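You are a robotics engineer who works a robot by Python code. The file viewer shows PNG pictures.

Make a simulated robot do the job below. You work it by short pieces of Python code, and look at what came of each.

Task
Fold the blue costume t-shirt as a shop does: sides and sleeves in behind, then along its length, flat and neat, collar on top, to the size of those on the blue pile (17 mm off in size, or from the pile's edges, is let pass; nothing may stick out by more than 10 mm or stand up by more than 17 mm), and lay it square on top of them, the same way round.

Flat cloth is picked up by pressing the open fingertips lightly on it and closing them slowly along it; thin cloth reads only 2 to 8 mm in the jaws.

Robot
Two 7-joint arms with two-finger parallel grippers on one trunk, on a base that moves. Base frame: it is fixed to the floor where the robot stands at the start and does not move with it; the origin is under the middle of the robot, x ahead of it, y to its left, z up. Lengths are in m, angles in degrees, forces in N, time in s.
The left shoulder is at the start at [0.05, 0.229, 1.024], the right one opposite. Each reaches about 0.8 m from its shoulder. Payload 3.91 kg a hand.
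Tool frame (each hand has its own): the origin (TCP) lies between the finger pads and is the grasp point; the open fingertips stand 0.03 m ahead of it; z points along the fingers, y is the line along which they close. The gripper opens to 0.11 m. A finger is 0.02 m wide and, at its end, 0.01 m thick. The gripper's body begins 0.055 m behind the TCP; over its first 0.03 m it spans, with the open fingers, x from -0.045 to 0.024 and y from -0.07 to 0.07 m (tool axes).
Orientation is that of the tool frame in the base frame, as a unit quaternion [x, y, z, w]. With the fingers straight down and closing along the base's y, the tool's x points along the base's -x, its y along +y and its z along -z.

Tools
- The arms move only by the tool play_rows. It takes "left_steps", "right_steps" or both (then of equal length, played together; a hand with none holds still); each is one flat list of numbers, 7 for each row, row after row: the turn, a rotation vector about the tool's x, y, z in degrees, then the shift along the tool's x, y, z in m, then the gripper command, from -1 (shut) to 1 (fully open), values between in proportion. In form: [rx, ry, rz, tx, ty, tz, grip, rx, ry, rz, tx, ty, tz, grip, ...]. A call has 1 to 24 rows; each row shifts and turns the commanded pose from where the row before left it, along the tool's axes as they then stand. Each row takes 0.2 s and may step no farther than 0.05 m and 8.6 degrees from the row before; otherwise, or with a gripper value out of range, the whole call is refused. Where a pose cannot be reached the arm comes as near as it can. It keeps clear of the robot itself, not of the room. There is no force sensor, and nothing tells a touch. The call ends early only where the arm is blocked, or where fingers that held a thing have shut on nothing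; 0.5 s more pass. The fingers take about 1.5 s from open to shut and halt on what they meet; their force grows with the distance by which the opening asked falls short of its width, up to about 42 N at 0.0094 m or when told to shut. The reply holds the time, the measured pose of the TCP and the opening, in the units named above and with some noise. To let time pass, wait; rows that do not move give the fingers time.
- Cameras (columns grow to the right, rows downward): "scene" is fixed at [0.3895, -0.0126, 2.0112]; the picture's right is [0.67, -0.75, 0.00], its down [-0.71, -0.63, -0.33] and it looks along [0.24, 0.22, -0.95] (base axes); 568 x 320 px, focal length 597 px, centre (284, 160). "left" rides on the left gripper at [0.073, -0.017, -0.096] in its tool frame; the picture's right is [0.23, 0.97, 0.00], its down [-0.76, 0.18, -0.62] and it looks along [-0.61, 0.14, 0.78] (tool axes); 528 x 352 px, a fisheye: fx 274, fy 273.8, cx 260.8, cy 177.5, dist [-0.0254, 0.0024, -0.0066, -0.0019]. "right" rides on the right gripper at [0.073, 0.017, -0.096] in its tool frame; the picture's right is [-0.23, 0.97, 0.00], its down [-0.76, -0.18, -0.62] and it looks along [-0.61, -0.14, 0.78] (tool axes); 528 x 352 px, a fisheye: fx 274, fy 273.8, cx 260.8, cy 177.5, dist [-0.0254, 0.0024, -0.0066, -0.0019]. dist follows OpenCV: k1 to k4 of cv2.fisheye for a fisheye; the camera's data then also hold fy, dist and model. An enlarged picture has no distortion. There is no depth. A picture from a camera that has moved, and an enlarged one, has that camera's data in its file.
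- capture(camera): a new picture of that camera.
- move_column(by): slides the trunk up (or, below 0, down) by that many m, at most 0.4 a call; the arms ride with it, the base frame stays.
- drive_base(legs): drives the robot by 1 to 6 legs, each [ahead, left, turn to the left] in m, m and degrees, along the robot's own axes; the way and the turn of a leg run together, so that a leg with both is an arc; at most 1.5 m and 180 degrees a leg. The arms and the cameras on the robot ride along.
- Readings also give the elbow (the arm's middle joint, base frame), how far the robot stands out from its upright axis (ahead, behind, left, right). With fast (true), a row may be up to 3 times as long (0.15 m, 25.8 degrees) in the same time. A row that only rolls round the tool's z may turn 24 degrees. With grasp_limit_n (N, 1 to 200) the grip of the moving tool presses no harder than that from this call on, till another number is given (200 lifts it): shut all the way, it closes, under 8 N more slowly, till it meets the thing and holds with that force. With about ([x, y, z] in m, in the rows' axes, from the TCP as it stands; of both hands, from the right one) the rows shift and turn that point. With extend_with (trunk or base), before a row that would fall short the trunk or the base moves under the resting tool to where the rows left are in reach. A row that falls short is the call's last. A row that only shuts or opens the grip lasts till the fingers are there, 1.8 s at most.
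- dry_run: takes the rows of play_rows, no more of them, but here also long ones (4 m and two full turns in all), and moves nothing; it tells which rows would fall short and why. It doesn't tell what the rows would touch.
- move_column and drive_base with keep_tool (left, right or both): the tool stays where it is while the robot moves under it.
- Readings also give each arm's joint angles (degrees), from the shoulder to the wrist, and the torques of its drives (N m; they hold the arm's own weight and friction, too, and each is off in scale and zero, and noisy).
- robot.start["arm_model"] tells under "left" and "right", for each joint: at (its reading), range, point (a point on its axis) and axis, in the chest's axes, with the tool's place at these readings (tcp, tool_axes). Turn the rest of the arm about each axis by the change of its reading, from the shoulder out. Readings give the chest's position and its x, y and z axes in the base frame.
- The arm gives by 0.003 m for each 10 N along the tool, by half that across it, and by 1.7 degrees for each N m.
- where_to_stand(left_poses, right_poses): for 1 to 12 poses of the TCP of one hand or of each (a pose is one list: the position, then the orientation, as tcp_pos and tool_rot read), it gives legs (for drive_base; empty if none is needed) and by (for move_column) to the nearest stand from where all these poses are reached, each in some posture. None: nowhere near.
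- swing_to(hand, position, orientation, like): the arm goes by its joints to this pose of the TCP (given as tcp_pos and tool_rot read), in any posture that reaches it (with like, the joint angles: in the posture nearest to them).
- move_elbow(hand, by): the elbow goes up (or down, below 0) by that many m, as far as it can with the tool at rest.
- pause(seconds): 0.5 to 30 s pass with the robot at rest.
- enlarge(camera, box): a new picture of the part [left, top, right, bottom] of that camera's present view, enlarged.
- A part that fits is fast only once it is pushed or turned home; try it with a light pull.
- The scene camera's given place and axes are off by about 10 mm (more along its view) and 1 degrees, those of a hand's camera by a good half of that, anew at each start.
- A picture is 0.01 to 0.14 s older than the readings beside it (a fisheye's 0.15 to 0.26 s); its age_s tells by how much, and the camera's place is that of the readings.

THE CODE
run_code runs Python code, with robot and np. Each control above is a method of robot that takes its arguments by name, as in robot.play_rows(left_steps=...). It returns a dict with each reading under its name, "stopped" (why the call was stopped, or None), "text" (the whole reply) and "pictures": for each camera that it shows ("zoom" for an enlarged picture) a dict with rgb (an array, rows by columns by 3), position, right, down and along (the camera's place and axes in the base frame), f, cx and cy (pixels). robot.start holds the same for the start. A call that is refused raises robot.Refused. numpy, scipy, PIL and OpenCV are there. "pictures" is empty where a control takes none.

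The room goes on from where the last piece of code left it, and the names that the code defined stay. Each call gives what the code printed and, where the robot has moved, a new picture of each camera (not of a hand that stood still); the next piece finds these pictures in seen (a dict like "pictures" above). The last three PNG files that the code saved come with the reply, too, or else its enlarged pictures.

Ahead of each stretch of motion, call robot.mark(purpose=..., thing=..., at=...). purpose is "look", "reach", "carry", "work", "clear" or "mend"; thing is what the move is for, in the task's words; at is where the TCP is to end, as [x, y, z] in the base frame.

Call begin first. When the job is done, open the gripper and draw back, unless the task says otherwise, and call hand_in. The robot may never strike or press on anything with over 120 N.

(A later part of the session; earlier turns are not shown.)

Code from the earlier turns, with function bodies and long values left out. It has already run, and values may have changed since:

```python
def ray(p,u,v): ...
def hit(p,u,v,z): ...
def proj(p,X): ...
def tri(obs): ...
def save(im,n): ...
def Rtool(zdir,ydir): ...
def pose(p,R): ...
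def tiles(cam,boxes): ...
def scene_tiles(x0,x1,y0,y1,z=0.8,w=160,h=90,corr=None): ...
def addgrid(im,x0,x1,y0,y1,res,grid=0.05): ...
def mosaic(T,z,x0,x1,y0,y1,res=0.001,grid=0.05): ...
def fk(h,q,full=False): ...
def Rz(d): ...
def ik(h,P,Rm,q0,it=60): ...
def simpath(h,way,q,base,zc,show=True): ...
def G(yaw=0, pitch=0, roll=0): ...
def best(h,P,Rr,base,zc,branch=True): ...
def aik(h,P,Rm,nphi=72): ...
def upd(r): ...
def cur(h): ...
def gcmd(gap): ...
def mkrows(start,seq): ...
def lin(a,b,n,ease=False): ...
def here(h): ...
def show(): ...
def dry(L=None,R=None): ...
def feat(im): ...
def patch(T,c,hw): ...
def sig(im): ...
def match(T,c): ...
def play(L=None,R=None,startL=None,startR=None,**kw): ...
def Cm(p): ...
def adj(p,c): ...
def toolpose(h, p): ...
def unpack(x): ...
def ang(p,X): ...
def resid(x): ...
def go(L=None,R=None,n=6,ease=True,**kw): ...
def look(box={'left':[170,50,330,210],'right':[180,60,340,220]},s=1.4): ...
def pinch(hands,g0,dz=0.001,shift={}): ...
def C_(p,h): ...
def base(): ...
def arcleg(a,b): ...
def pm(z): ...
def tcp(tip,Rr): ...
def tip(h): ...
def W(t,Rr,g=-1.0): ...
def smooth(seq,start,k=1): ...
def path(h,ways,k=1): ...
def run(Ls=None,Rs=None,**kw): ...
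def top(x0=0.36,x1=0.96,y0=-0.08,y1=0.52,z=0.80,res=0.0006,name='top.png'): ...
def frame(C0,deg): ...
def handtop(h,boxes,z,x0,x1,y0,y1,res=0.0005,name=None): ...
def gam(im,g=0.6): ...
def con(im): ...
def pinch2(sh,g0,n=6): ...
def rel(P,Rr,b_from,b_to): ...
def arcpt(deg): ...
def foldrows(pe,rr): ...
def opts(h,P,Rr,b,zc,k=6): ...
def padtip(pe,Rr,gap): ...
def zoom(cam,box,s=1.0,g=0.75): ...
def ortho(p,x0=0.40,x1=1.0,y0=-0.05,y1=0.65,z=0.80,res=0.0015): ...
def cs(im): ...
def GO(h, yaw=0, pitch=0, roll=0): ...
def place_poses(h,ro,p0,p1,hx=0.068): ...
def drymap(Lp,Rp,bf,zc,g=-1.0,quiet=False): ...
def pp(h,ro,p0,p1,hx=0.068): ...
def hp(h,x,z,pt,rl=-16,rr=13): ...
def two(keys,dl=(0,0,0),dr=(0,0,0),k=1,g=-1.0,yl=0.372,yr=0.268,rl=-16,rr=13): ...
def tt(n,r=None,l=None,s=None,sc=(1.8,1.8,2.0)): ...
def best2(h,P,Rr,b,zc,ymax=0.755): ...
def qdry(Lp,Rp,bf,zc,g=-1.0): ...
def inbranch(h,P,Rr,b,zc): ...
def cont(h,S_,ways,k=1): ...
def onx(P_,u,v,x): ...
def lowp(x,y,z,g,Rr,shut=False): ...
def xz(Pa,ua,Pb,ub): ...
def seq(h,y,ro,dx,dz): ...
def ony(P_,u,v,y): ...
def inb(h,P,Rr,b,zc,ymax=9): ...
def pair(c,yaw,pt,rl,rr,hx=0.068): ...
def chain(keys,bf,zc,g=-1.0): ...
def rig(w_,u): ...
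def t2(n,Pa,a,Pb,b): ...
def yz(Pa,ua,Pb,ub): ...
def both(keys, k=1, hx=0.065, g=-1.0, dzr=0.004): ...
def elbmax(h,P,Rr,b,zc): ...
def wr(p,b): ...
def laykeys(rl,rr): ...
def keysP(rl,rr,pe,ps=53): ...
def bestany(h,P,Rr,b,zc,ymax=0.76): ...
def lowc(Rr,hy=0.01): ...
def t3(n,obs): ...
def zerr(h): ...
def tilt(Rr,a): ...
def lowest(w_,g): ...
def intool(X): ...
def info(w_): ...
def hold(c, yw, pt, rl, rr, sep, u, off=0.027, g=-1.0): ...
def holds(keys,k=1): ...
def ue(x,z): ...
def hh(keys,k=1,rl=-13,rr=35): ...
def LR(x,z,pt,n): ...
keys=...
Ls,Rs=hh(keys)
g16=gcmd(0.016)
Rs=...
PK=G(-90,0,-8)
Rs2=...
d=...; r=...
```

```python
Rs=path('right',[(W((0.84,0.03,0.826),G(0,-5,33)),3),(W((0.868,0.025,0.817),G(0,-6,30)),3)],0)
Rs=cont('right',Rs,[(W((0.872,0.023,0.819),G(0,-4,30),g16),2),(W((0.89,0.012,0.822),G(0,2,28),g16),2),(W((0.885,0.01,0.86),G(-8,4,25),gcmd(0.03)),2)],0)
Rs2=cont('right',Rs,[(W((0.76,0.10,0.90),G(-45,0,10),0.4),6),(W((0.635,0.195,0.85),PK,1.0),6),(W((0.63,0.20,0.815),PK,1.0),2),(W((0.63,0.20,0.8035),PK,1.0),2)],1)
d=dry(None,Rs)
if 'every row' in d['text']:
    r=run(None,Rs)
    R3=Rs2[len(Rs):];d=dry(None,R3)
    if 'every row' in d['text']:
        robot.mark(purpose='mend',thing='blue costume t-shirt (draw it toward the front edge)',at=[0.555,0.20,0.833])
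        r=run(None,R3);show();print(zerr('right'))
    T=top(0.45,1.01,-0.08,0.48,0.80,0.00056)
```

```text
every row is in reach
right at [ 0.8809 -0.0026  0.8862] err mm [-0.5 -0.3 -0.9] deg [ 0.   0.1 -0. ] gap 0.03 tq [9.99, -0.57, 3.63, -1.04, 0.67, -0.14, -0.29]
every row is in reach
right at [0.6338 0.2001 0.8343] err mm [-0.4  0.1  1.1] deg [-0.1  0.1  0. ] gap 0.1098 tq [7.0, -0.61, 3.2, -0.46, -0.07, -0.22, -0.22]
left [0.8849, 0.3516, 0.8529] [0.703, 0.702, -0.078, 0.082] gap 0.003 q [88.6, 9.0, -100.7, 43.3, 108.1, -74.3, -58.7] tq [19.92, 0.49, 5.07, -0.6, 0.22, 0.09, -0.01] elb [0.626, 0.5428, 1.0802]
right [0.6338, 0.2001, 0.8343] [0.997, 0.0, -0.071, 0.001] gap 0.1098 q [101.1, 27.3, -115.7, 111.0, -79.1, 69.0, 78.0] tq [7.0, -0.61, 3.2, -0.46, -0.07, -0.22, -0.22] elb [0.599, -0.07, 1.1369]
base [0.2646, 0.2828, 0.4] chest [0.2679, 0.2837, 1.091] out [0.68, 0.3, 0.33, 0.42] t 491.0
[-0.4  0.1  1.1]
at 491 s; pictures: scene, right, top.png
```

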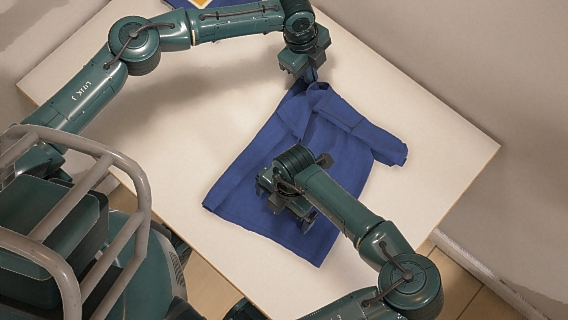

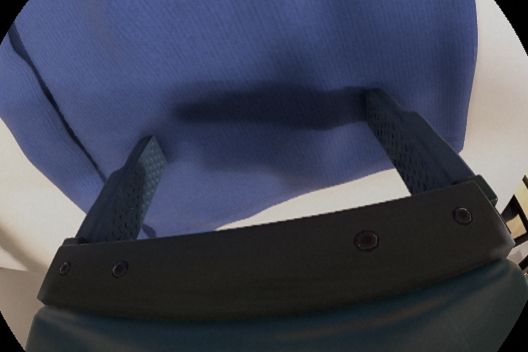

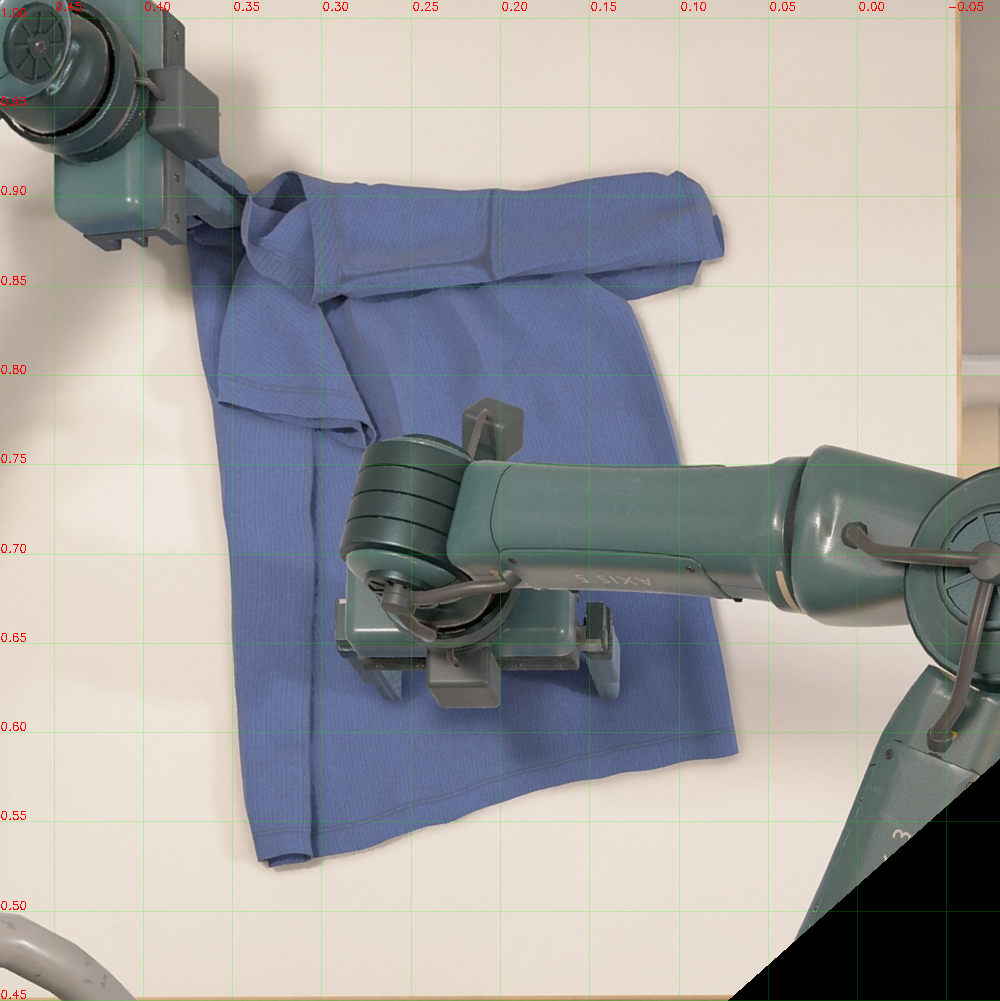

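```python
Rs=path('right',[(W((0.63,0.20,0.8018),PK,1.0),1),(W((0.535,0.222,0.8018),G(-102,0,-10),1.0),9)],0)
Ls=path('left',[(W((0.885,0.345,0.823),G(0,0,-13)),1),(W((0.835,0.345,0.820),G(0,-12,-13)),9)],0)
d=dry(Ls,Rs)
if 'every row' in d['text']:
    r=run(Ls,Rs);show();print(zerr('right'),zerr('left'))
    T=top(0.42,0.98,-0.08,0.48,0.80,0.00056)
    PL,iml=zoom('left',[60,20,400,260],1.8,0.6); save(iml,'l.png');PL=C_(PL,'left')
```

```text
every row is in reach
left at [0.8416 0.3517 0.8484] err mm [ 0.5 -0.  -0.2] deg [-0.2 -0.3 -0.2] gap 0.003 tq [20.8, 0.85, 5.28, -0.25, 0.21, -0.03, 0.05]
right at [0.5419 0.2211 0.8339] err mm [1.8 0.2 2.6] deg [-0.3 -0.3 -0.2] gap 0.1098 tq [4.7, -0.06, 1.08, 0.89, 0.65, -0.25, -0.21]
left [0.8416, 0.3517, 0.8484] [0.692, 0.706, -0.152, 0.009] gap 0.003 q [87.3, 10.3, -98.8, 45.8, 112.1, -83.7, -55.9] tq [20.8, 0.85, 5.28, -0.25, 0.21, -0.03, 0.05] elb [0.6251, 0.5502, 1.073]
right [0.5419, 0.2211, 0.8339] [0.991, -0.106, -0.084, -0.007] gap 0.1098 q [102.1, 24.9, -116.5, 126.9, -83.7, 63.2, 108.3] tq [4.7, -0.06, 1.08, 0.89, 0.65, -0.25, -0.21] elb [0.6028, -0.0591, 1.1419]
base [0.2646, 0.2828, 0.4] chest [0.2679, 0.2836, 1.0905] out [0.66, 0.3, 0.33, 0.41] t 493.5
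[1.8 0.2 2.6] [ 0.5 -0.  -0.2]
at 493 s; pictures: scene, right, left, top.png, l.png
```

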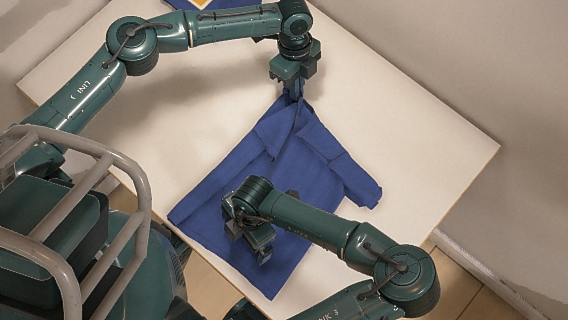

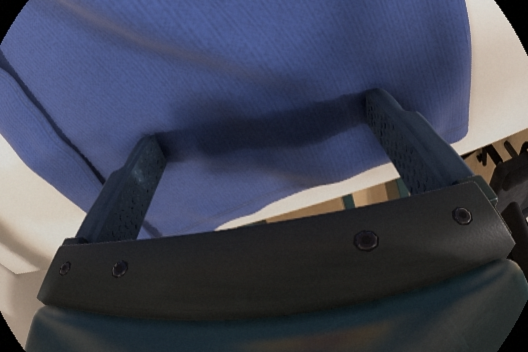

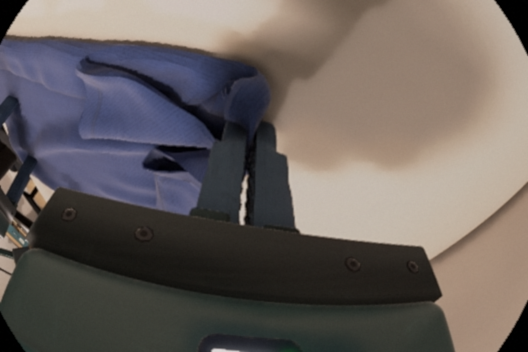

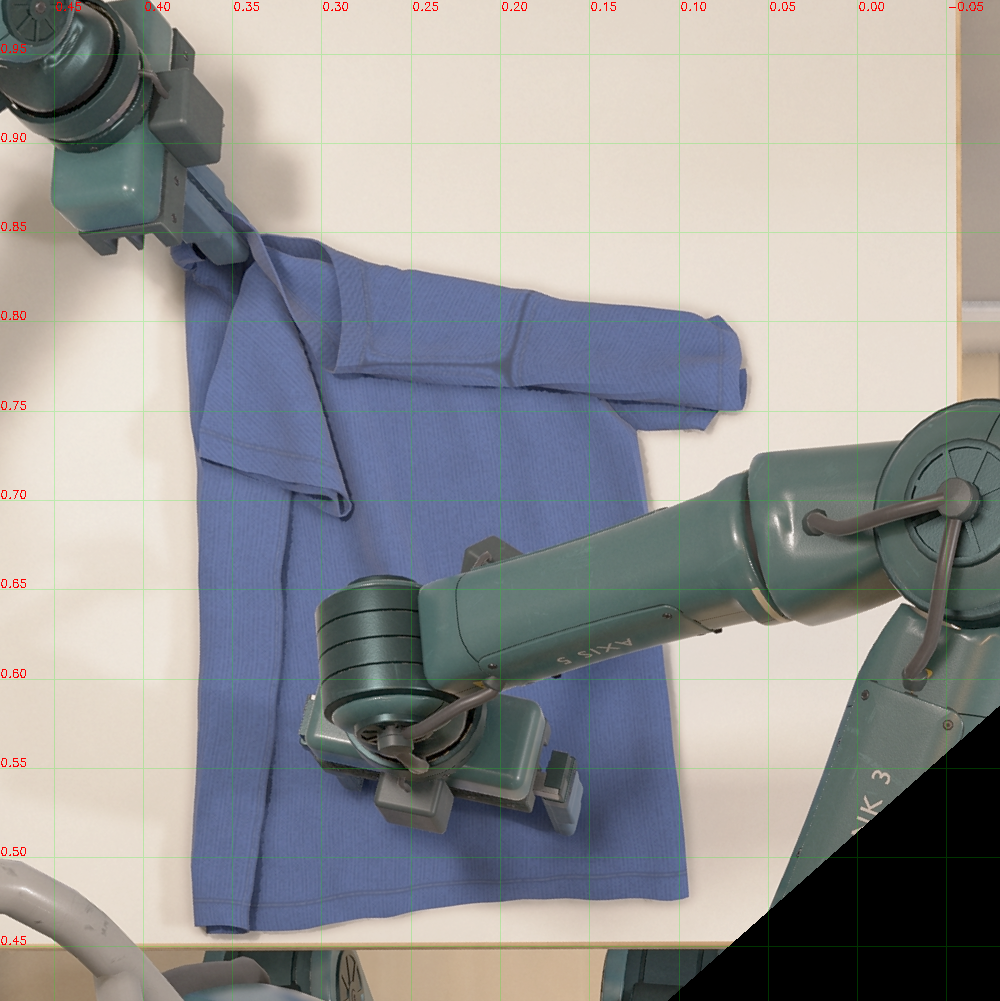

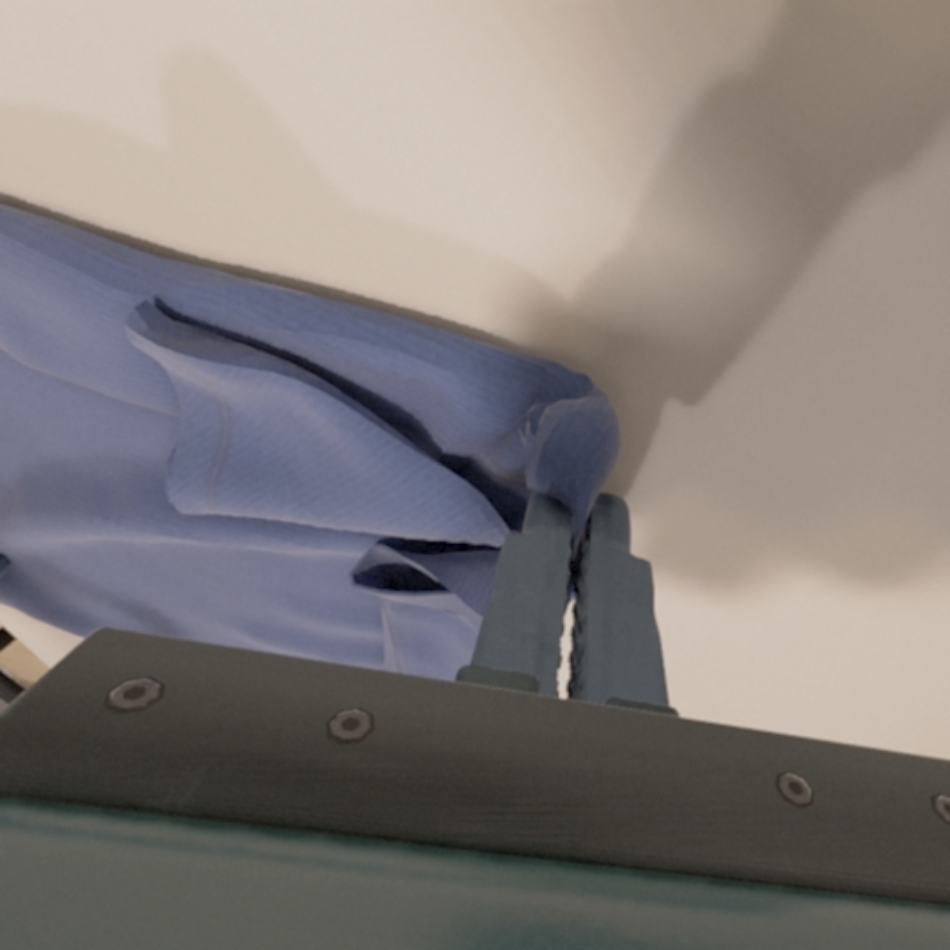

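```python
robot.mark(purpose='mend',thing='blue costume t-shirt (unroll the shoulders)',at=[0.875,0.355,0.845])
Ls=path('left',[(W((0.866,0.348,0.816),G(0,-14,-13)),4)],0)
d=dry(Ls,None)
if 'every row' in d['text']:
    r=run(Ls,None);print(zerr('right'),zerr('left'))
    T=top(0.60,1.0,0.03,0.43,0.805,0.0004)
    PL,iml=zoom('left',[60,20,400,260],1.8,0.6); save(iml,'l.png');PL=C_(PL,'left')
```

```text
left hand would fall short: row 4 (row 4: the arm is stretched; short by 0.004 m and 0.0 degrees; the last pose is in reach with the trunk moved by -0.05 m; with extend_with the robot looks for a place from which the rows are in reach)
at 493 s; pictures: scene
```

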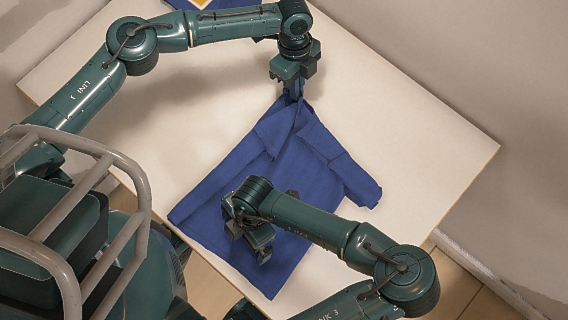

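```python
Ls=path('left',[(W((0.866,0.348,0.816),G(0,-7,-13)),4)],0)
d=dry(Ls,None)
if 'every row' in d['text']:
    r=run(Ls,None);print(zerr('right'),zerr('left'))
    T=top(0.60,1.0,0.03,0.43,0.805,0.0004)
    PL,iml=zoom('left',[60,20,400,260],1.8,0.6); save(iml,'l.png');PL=C_(PL,'left')
```

```text
every row is in reach
left at [0.8683 0.3536 0.8462] err mm [-1.3 -1.1  1.2] deg [-0.3  0.2 -0.3] gap 0.0034 tq [21.52, 1.81, 4.14, -1.13, -0.36, 1.11, 0.04]
[1.9 0.4 2.6] [-1.3 -1.1  1.2]
at 495 s; pictures: scene, left, top.png, l.png
```

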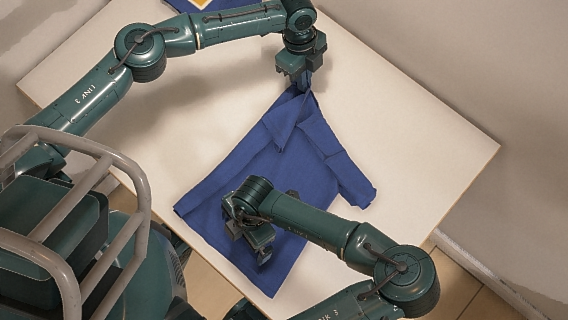

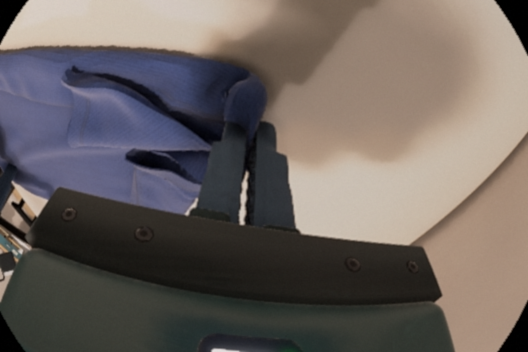

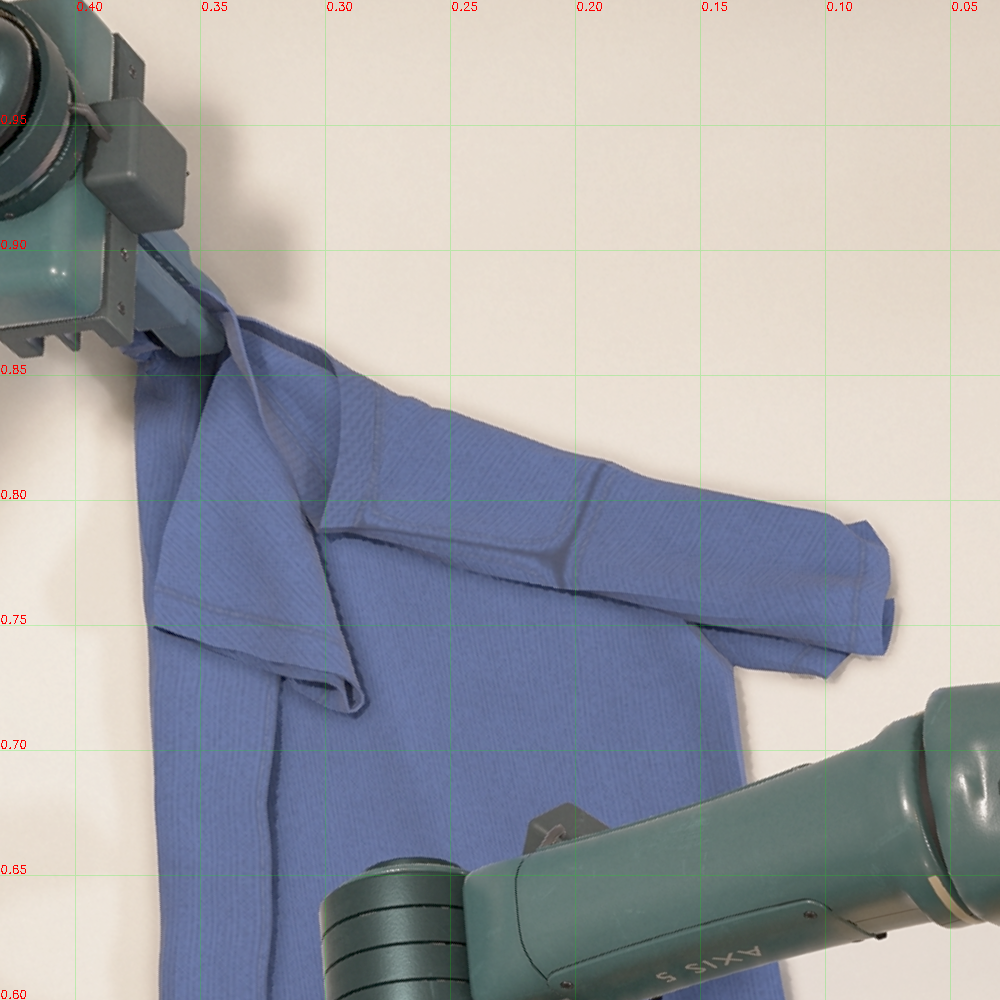

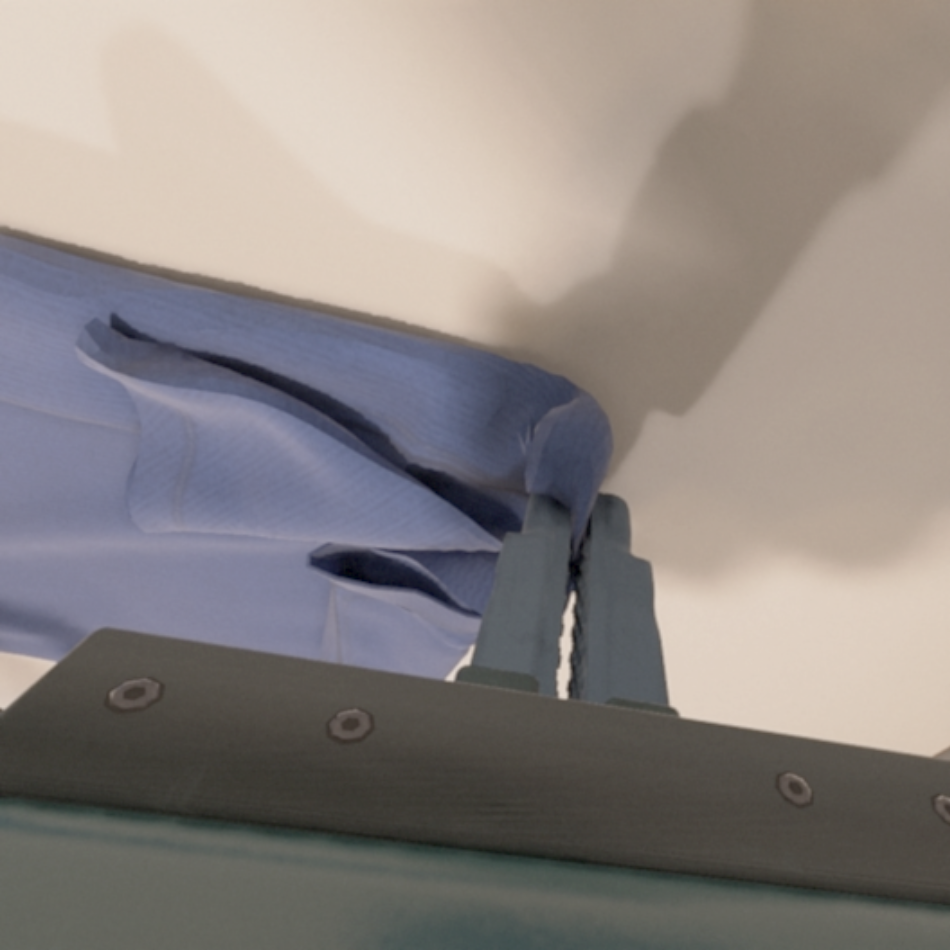

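```python
robot.mark(purpose='clear',thing='blue costume t-shirt',at=[0.885,0.35,0.88])
g18=gcmd(0.018)
Ls=path('left',[(W((0.872,0.348,0.816),G(0,-5,-13),g18),2),(W((0.895,0.348,0.815),G(0,3,-13),g18),2),(W((0.905,0.347,0.82),G(0,8,-13),g18),1),(W((0.895,0.345,0.86),G(-5,8,-11),gcmd(0.03)),2)],0)
def low(x,y,zc,Rr,g):  # lowest fingertip corner at height zc
    return W(np.array([x,y,zc])-[0,0,min((Rr.apply([a*0.01,b*(g/2+0.01),0]))[2] for a in(-1,1) for b in(-1,1))],Rr,gcmd(g))
L2=cont('left',Ls,[(W((0.83,0.29,0.885),G(-55,4,0),0.4),7),(W((0.755,0.228,0.855),G(-104,0,4),1.0),7)],1)
d=dry(L2[:21],None)
if 'every row' in d['text']:
    r=run(L2,None);print(zerr('right'),zerr('left'))
    T=top(0.60,1.0,0.03,0.43,0.805,0.0004)
    PL,iml=zoom('left',[0,0,528,352],1.8,0.6); save(iml,'l.png');PL=C_(PL,'left')
```

```text
every row is in reach
left at [0.7536 0.2288 0.8852] err mm [0.6 0.3 0.3] deg [-0.2 -0.2  0.1] gap 0.1098 tq [16.99, 0.43, 7.47, -0.83, 0.11, -0.02, -0.07]
[1.3 0.4 2.6] [0.6 0.3 0.3]
at 500 s; pictures: scene, left, top.png, l.png
```

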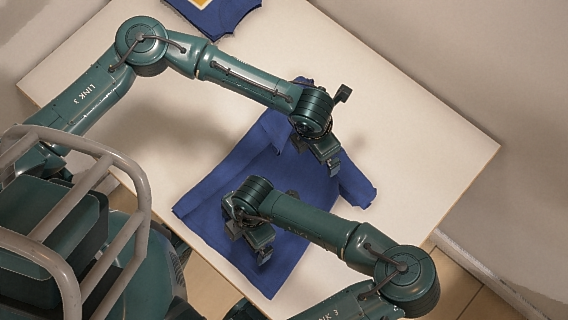

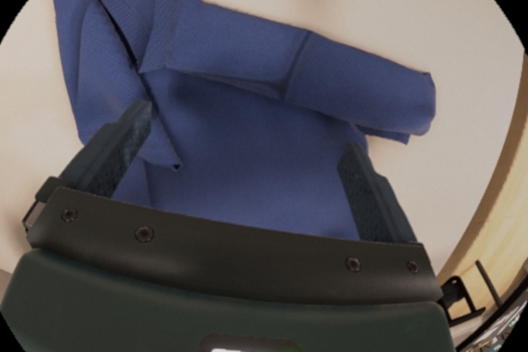

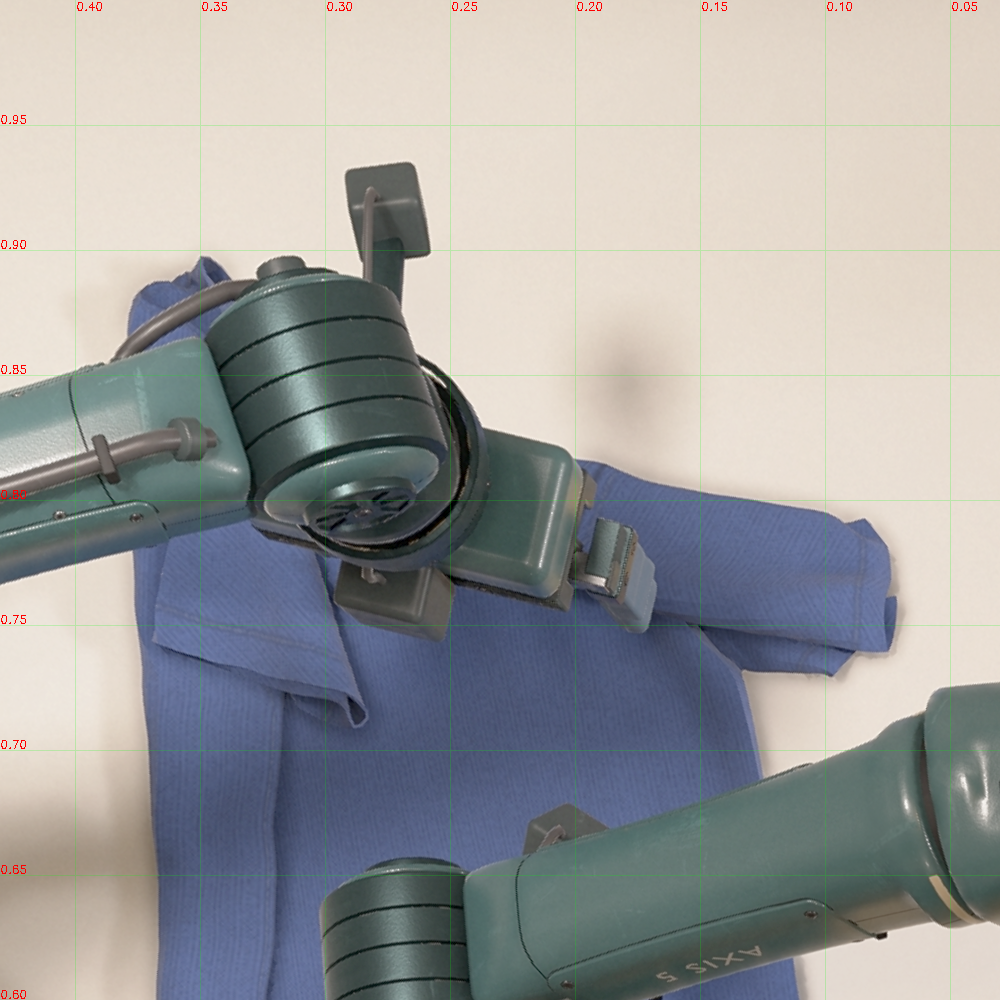

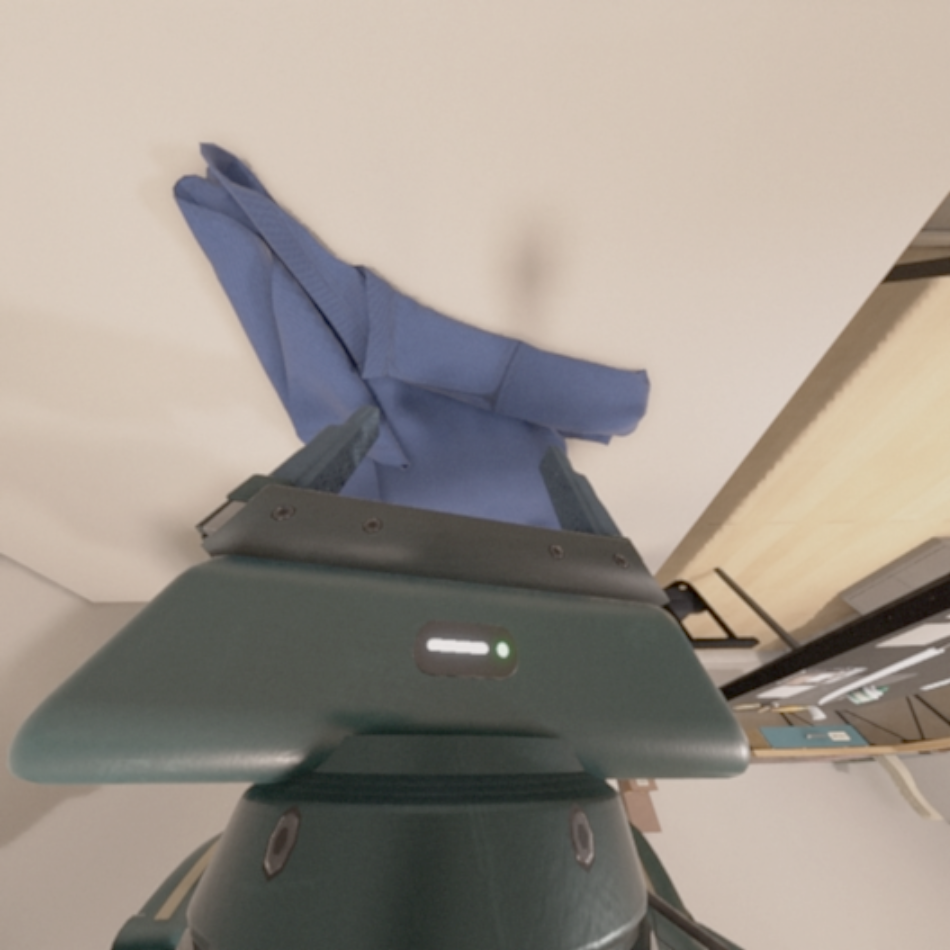

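```python
robot.mark(purpose='mend',thing='blue costume t-shirt (unroll the shoulders)',at=[0.88,0.183,0.835])
Ls=path('left',[(low(0.749,0.223,0.815,G(-104,0,0),0.11),2),(low(0.749,0.223,0.8012,G(-104,0,0),0.11),2),(low(0.82,0.20,0.8012,G(-105,0,6),0.11),6),(low(0.895,0.176,0.8012,G(-106,3,27),0.11),7)],0)
d=dry(Ls,None)
if 'every row' in d['text']:
    r=run(Ls,None);print(zerr('right'),zerr('left'))
    T=top(0.60,1.0,0.0,0.40,0.805,0.0004)
    PL,iml=zoom('left',[0,0,528,352],1.8,0.6); save(iml,'l.png');PL=C_(PL,'left')
```

```text
every row is in reach
left at [0.8827 0.1801 0.8363] err mm [ 0.4 -1.   0.5] deg [-0.3 -0.1 -0. ] gap 0.1098 tq [19.33, 0.38, 4.97, -0.72, -0.14, 0.52, 0.02]
[1.3 0.3 2.6] [ 0.4 -1.   0.5]
at 503 s; pictures: scene, left, top.png, l.png
```

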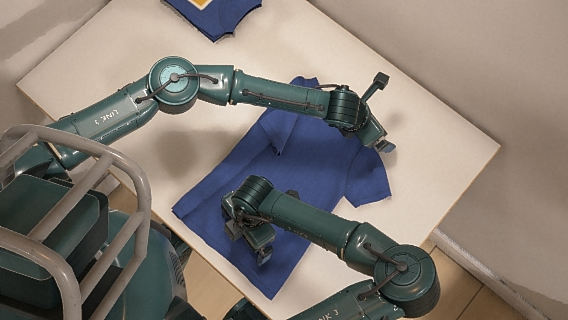

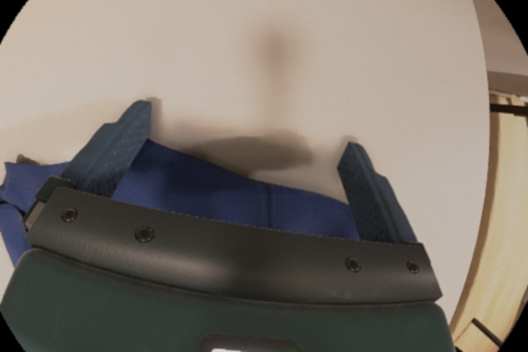

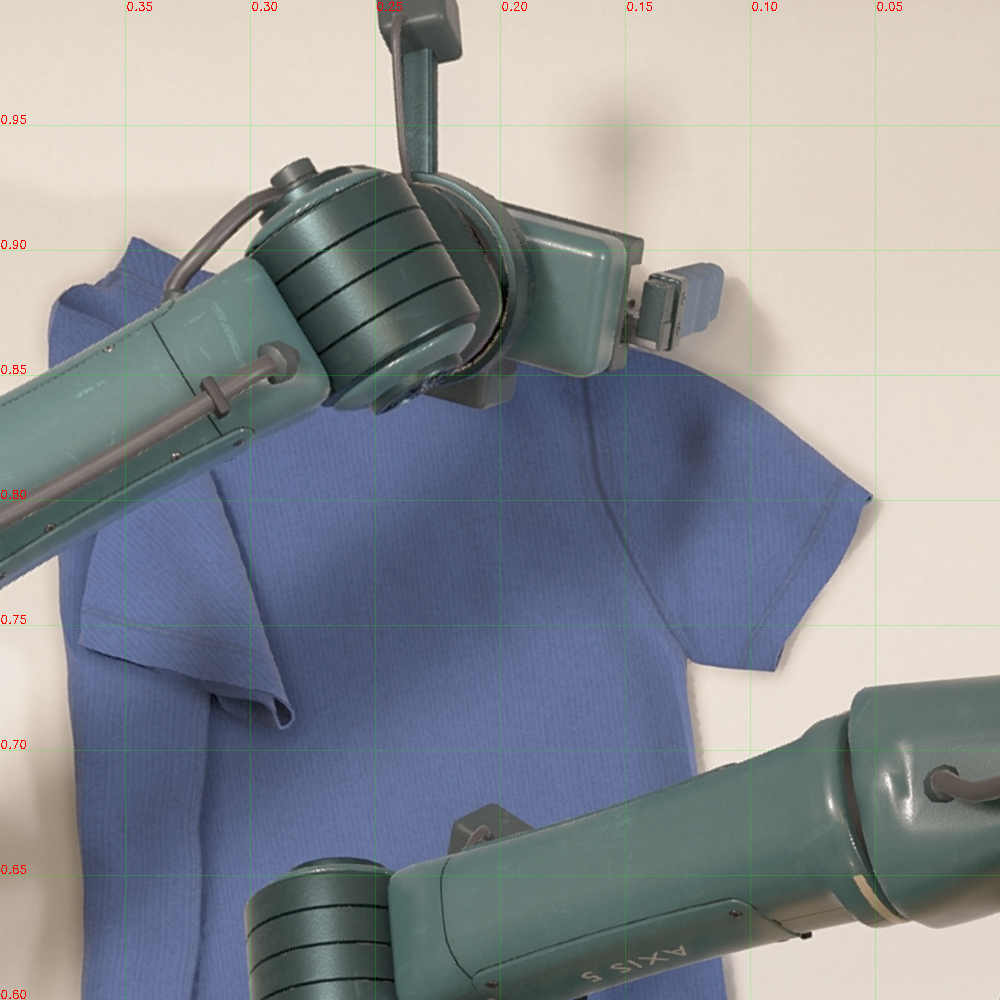

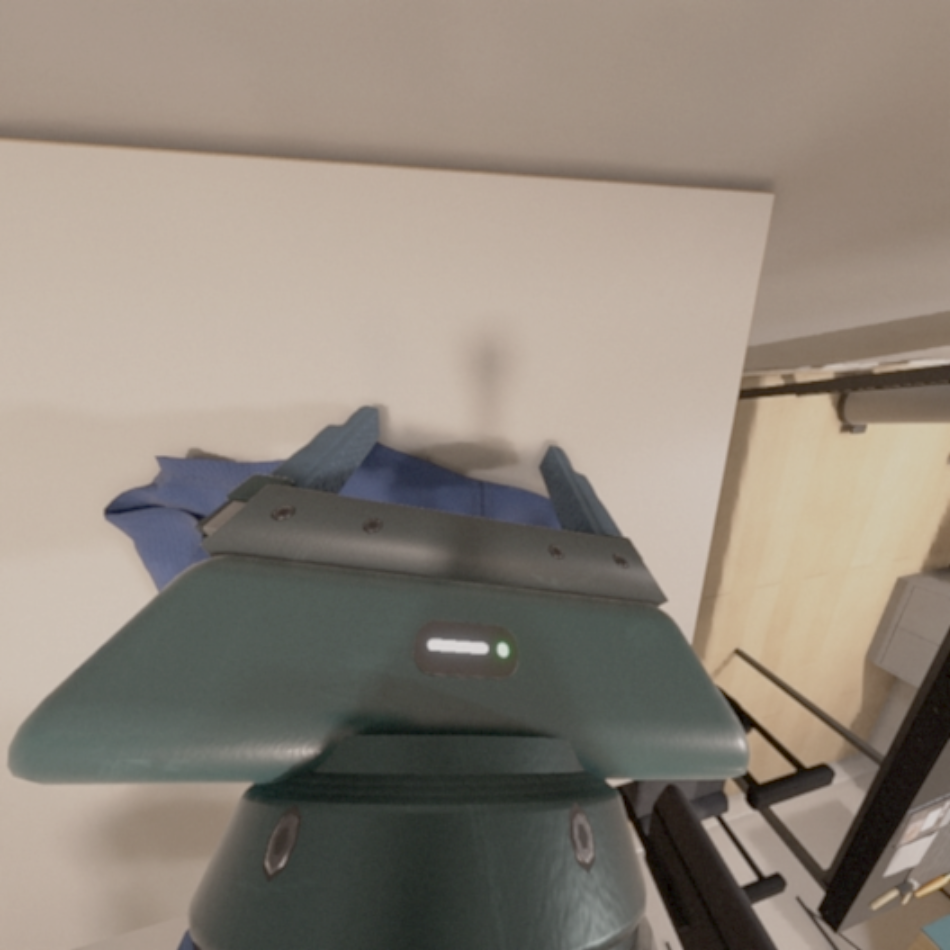

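```python
robot.mark(purpose='reach',thing='blue costume t-shirt (left sleeve)',at=[0.72,0.42,0.92])
Ls=path('left',[(W((0.895,0.18,0.85),G(-104,3,25),0.6),2),(W((0.80,0.33,0.89),G(-70,0,5),-0.2),6),(W((0.72,0.44,0.89),G(-45,0,-5),gcmd(0.035)),5)],1)
d=dry(Ls,None)
if 'every row' in d['text']:
    r=run(Ls,None);show()
    T=top(0.44,0.96,-0.04,0.48,0.802,0.00052)
    PL,iml=zoom('left',[0,0,528,352],1.8,0.6); save(iml,'l.png');PL=C_(PL,'left')
```

```text
every row is in reach
left at [0.722  0.4413 0.9193] err mm [ 0.2 -0.5 -0.6] deg [-0.3 -0.   0.1] gap 0.0338 tq [15.04, -0.34, 7.46, -0.99, 0.17, -0.07, -0.07]
left [0.722, 0.4413, 0.9193] [0.923, 0.383, -0.041, 0.019] gap 0.0338 q [103.3, 39.9, -104.2, 100.5, 104.0, -81.5, -77.0] tq [15.04, -0.34, 7.46, -0.99, 0.17, -0.07, -0.07] elb [0.5612, 0.698, 1.143]
right [0.5414, 0.2212, 0.8339] [0.991, -0.106, -0.086, -0.007] gap 0.1098 q [101.9, 25.0, -116.3, 126.9, -83.7, 63.3, 108.2] tq [5.16, 0.22, 1.06, 0.28, 0.34, -0.11, -0.18] elb [0.6031, -0.059, 1.141]
base [0.2646, 0.2828, 0.4] chest [0.2679, 0.2836, 1.0905] out [0.52, 0.3, 0.48, 0.41] t 506.8
at 507 s; pictures: scene, left, top.png, l.png
```

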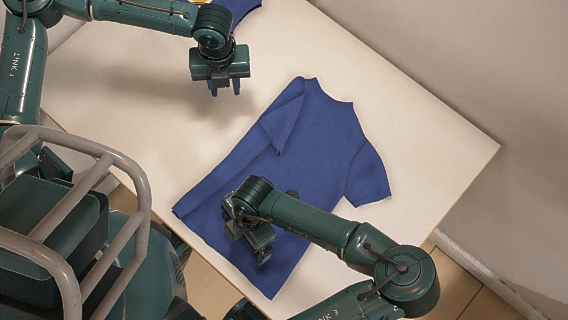

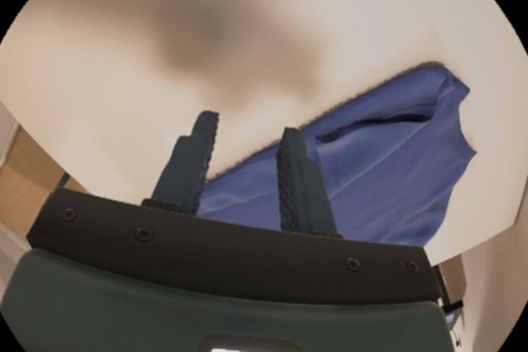

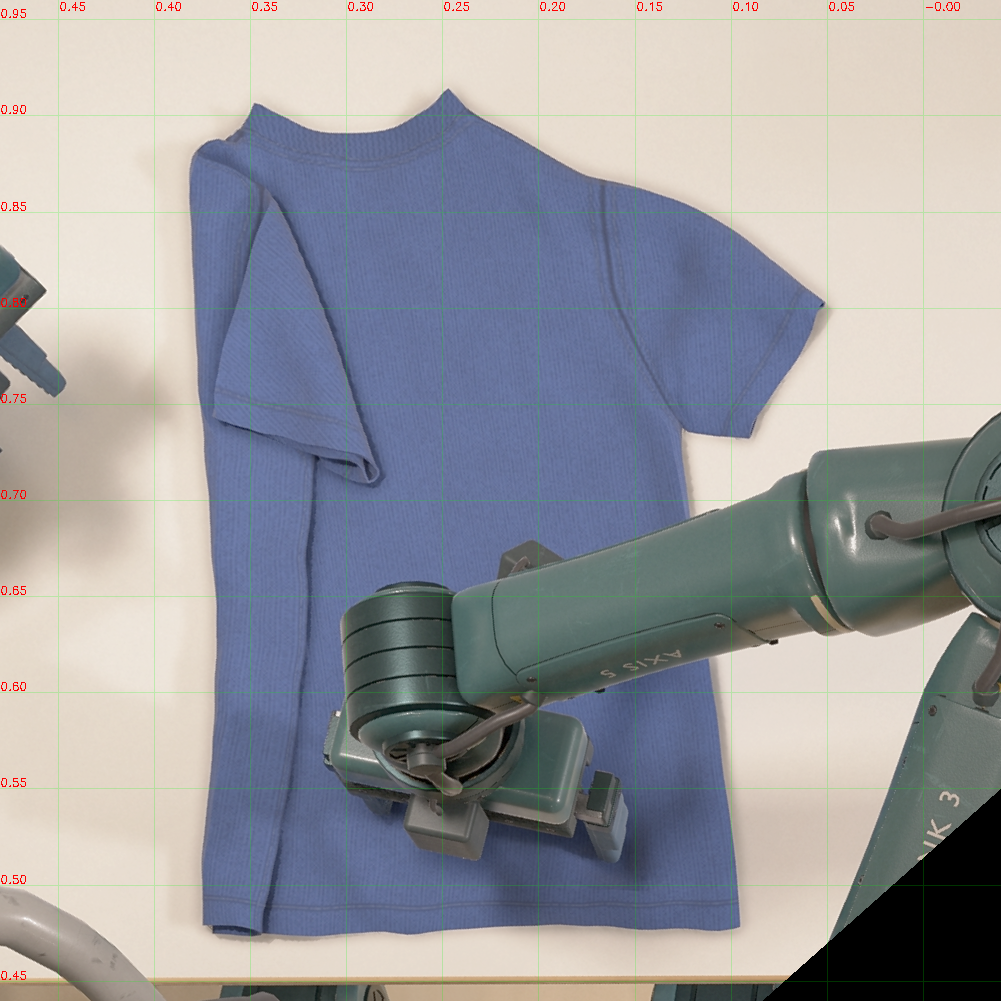

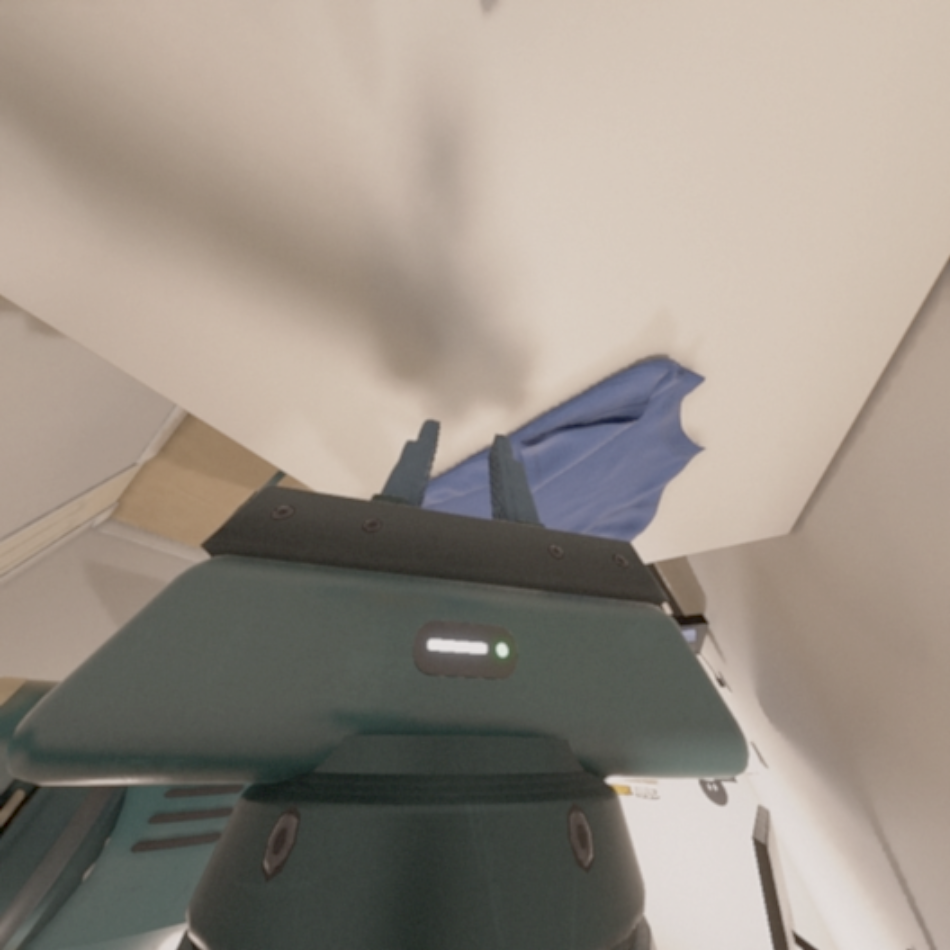

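```python
PL,iml=zoom('left',[280,40,490,200],1.8,0.6); save(iml,'l.png');PL=C_(PL,'left')
PS,ims=zoom('scene',[235,70,335,165],2.6,0.6);PS=C_(PS,'scene');save(ims,'s.png')
PS2,ims=zoom('scene',[160,175,230,235],2.6,0.6);PS2=C_(PS2,'scene');save(ims,'s2.png')
```

```text
at 507 s; pictures: l.png, s.png, s2.png
```

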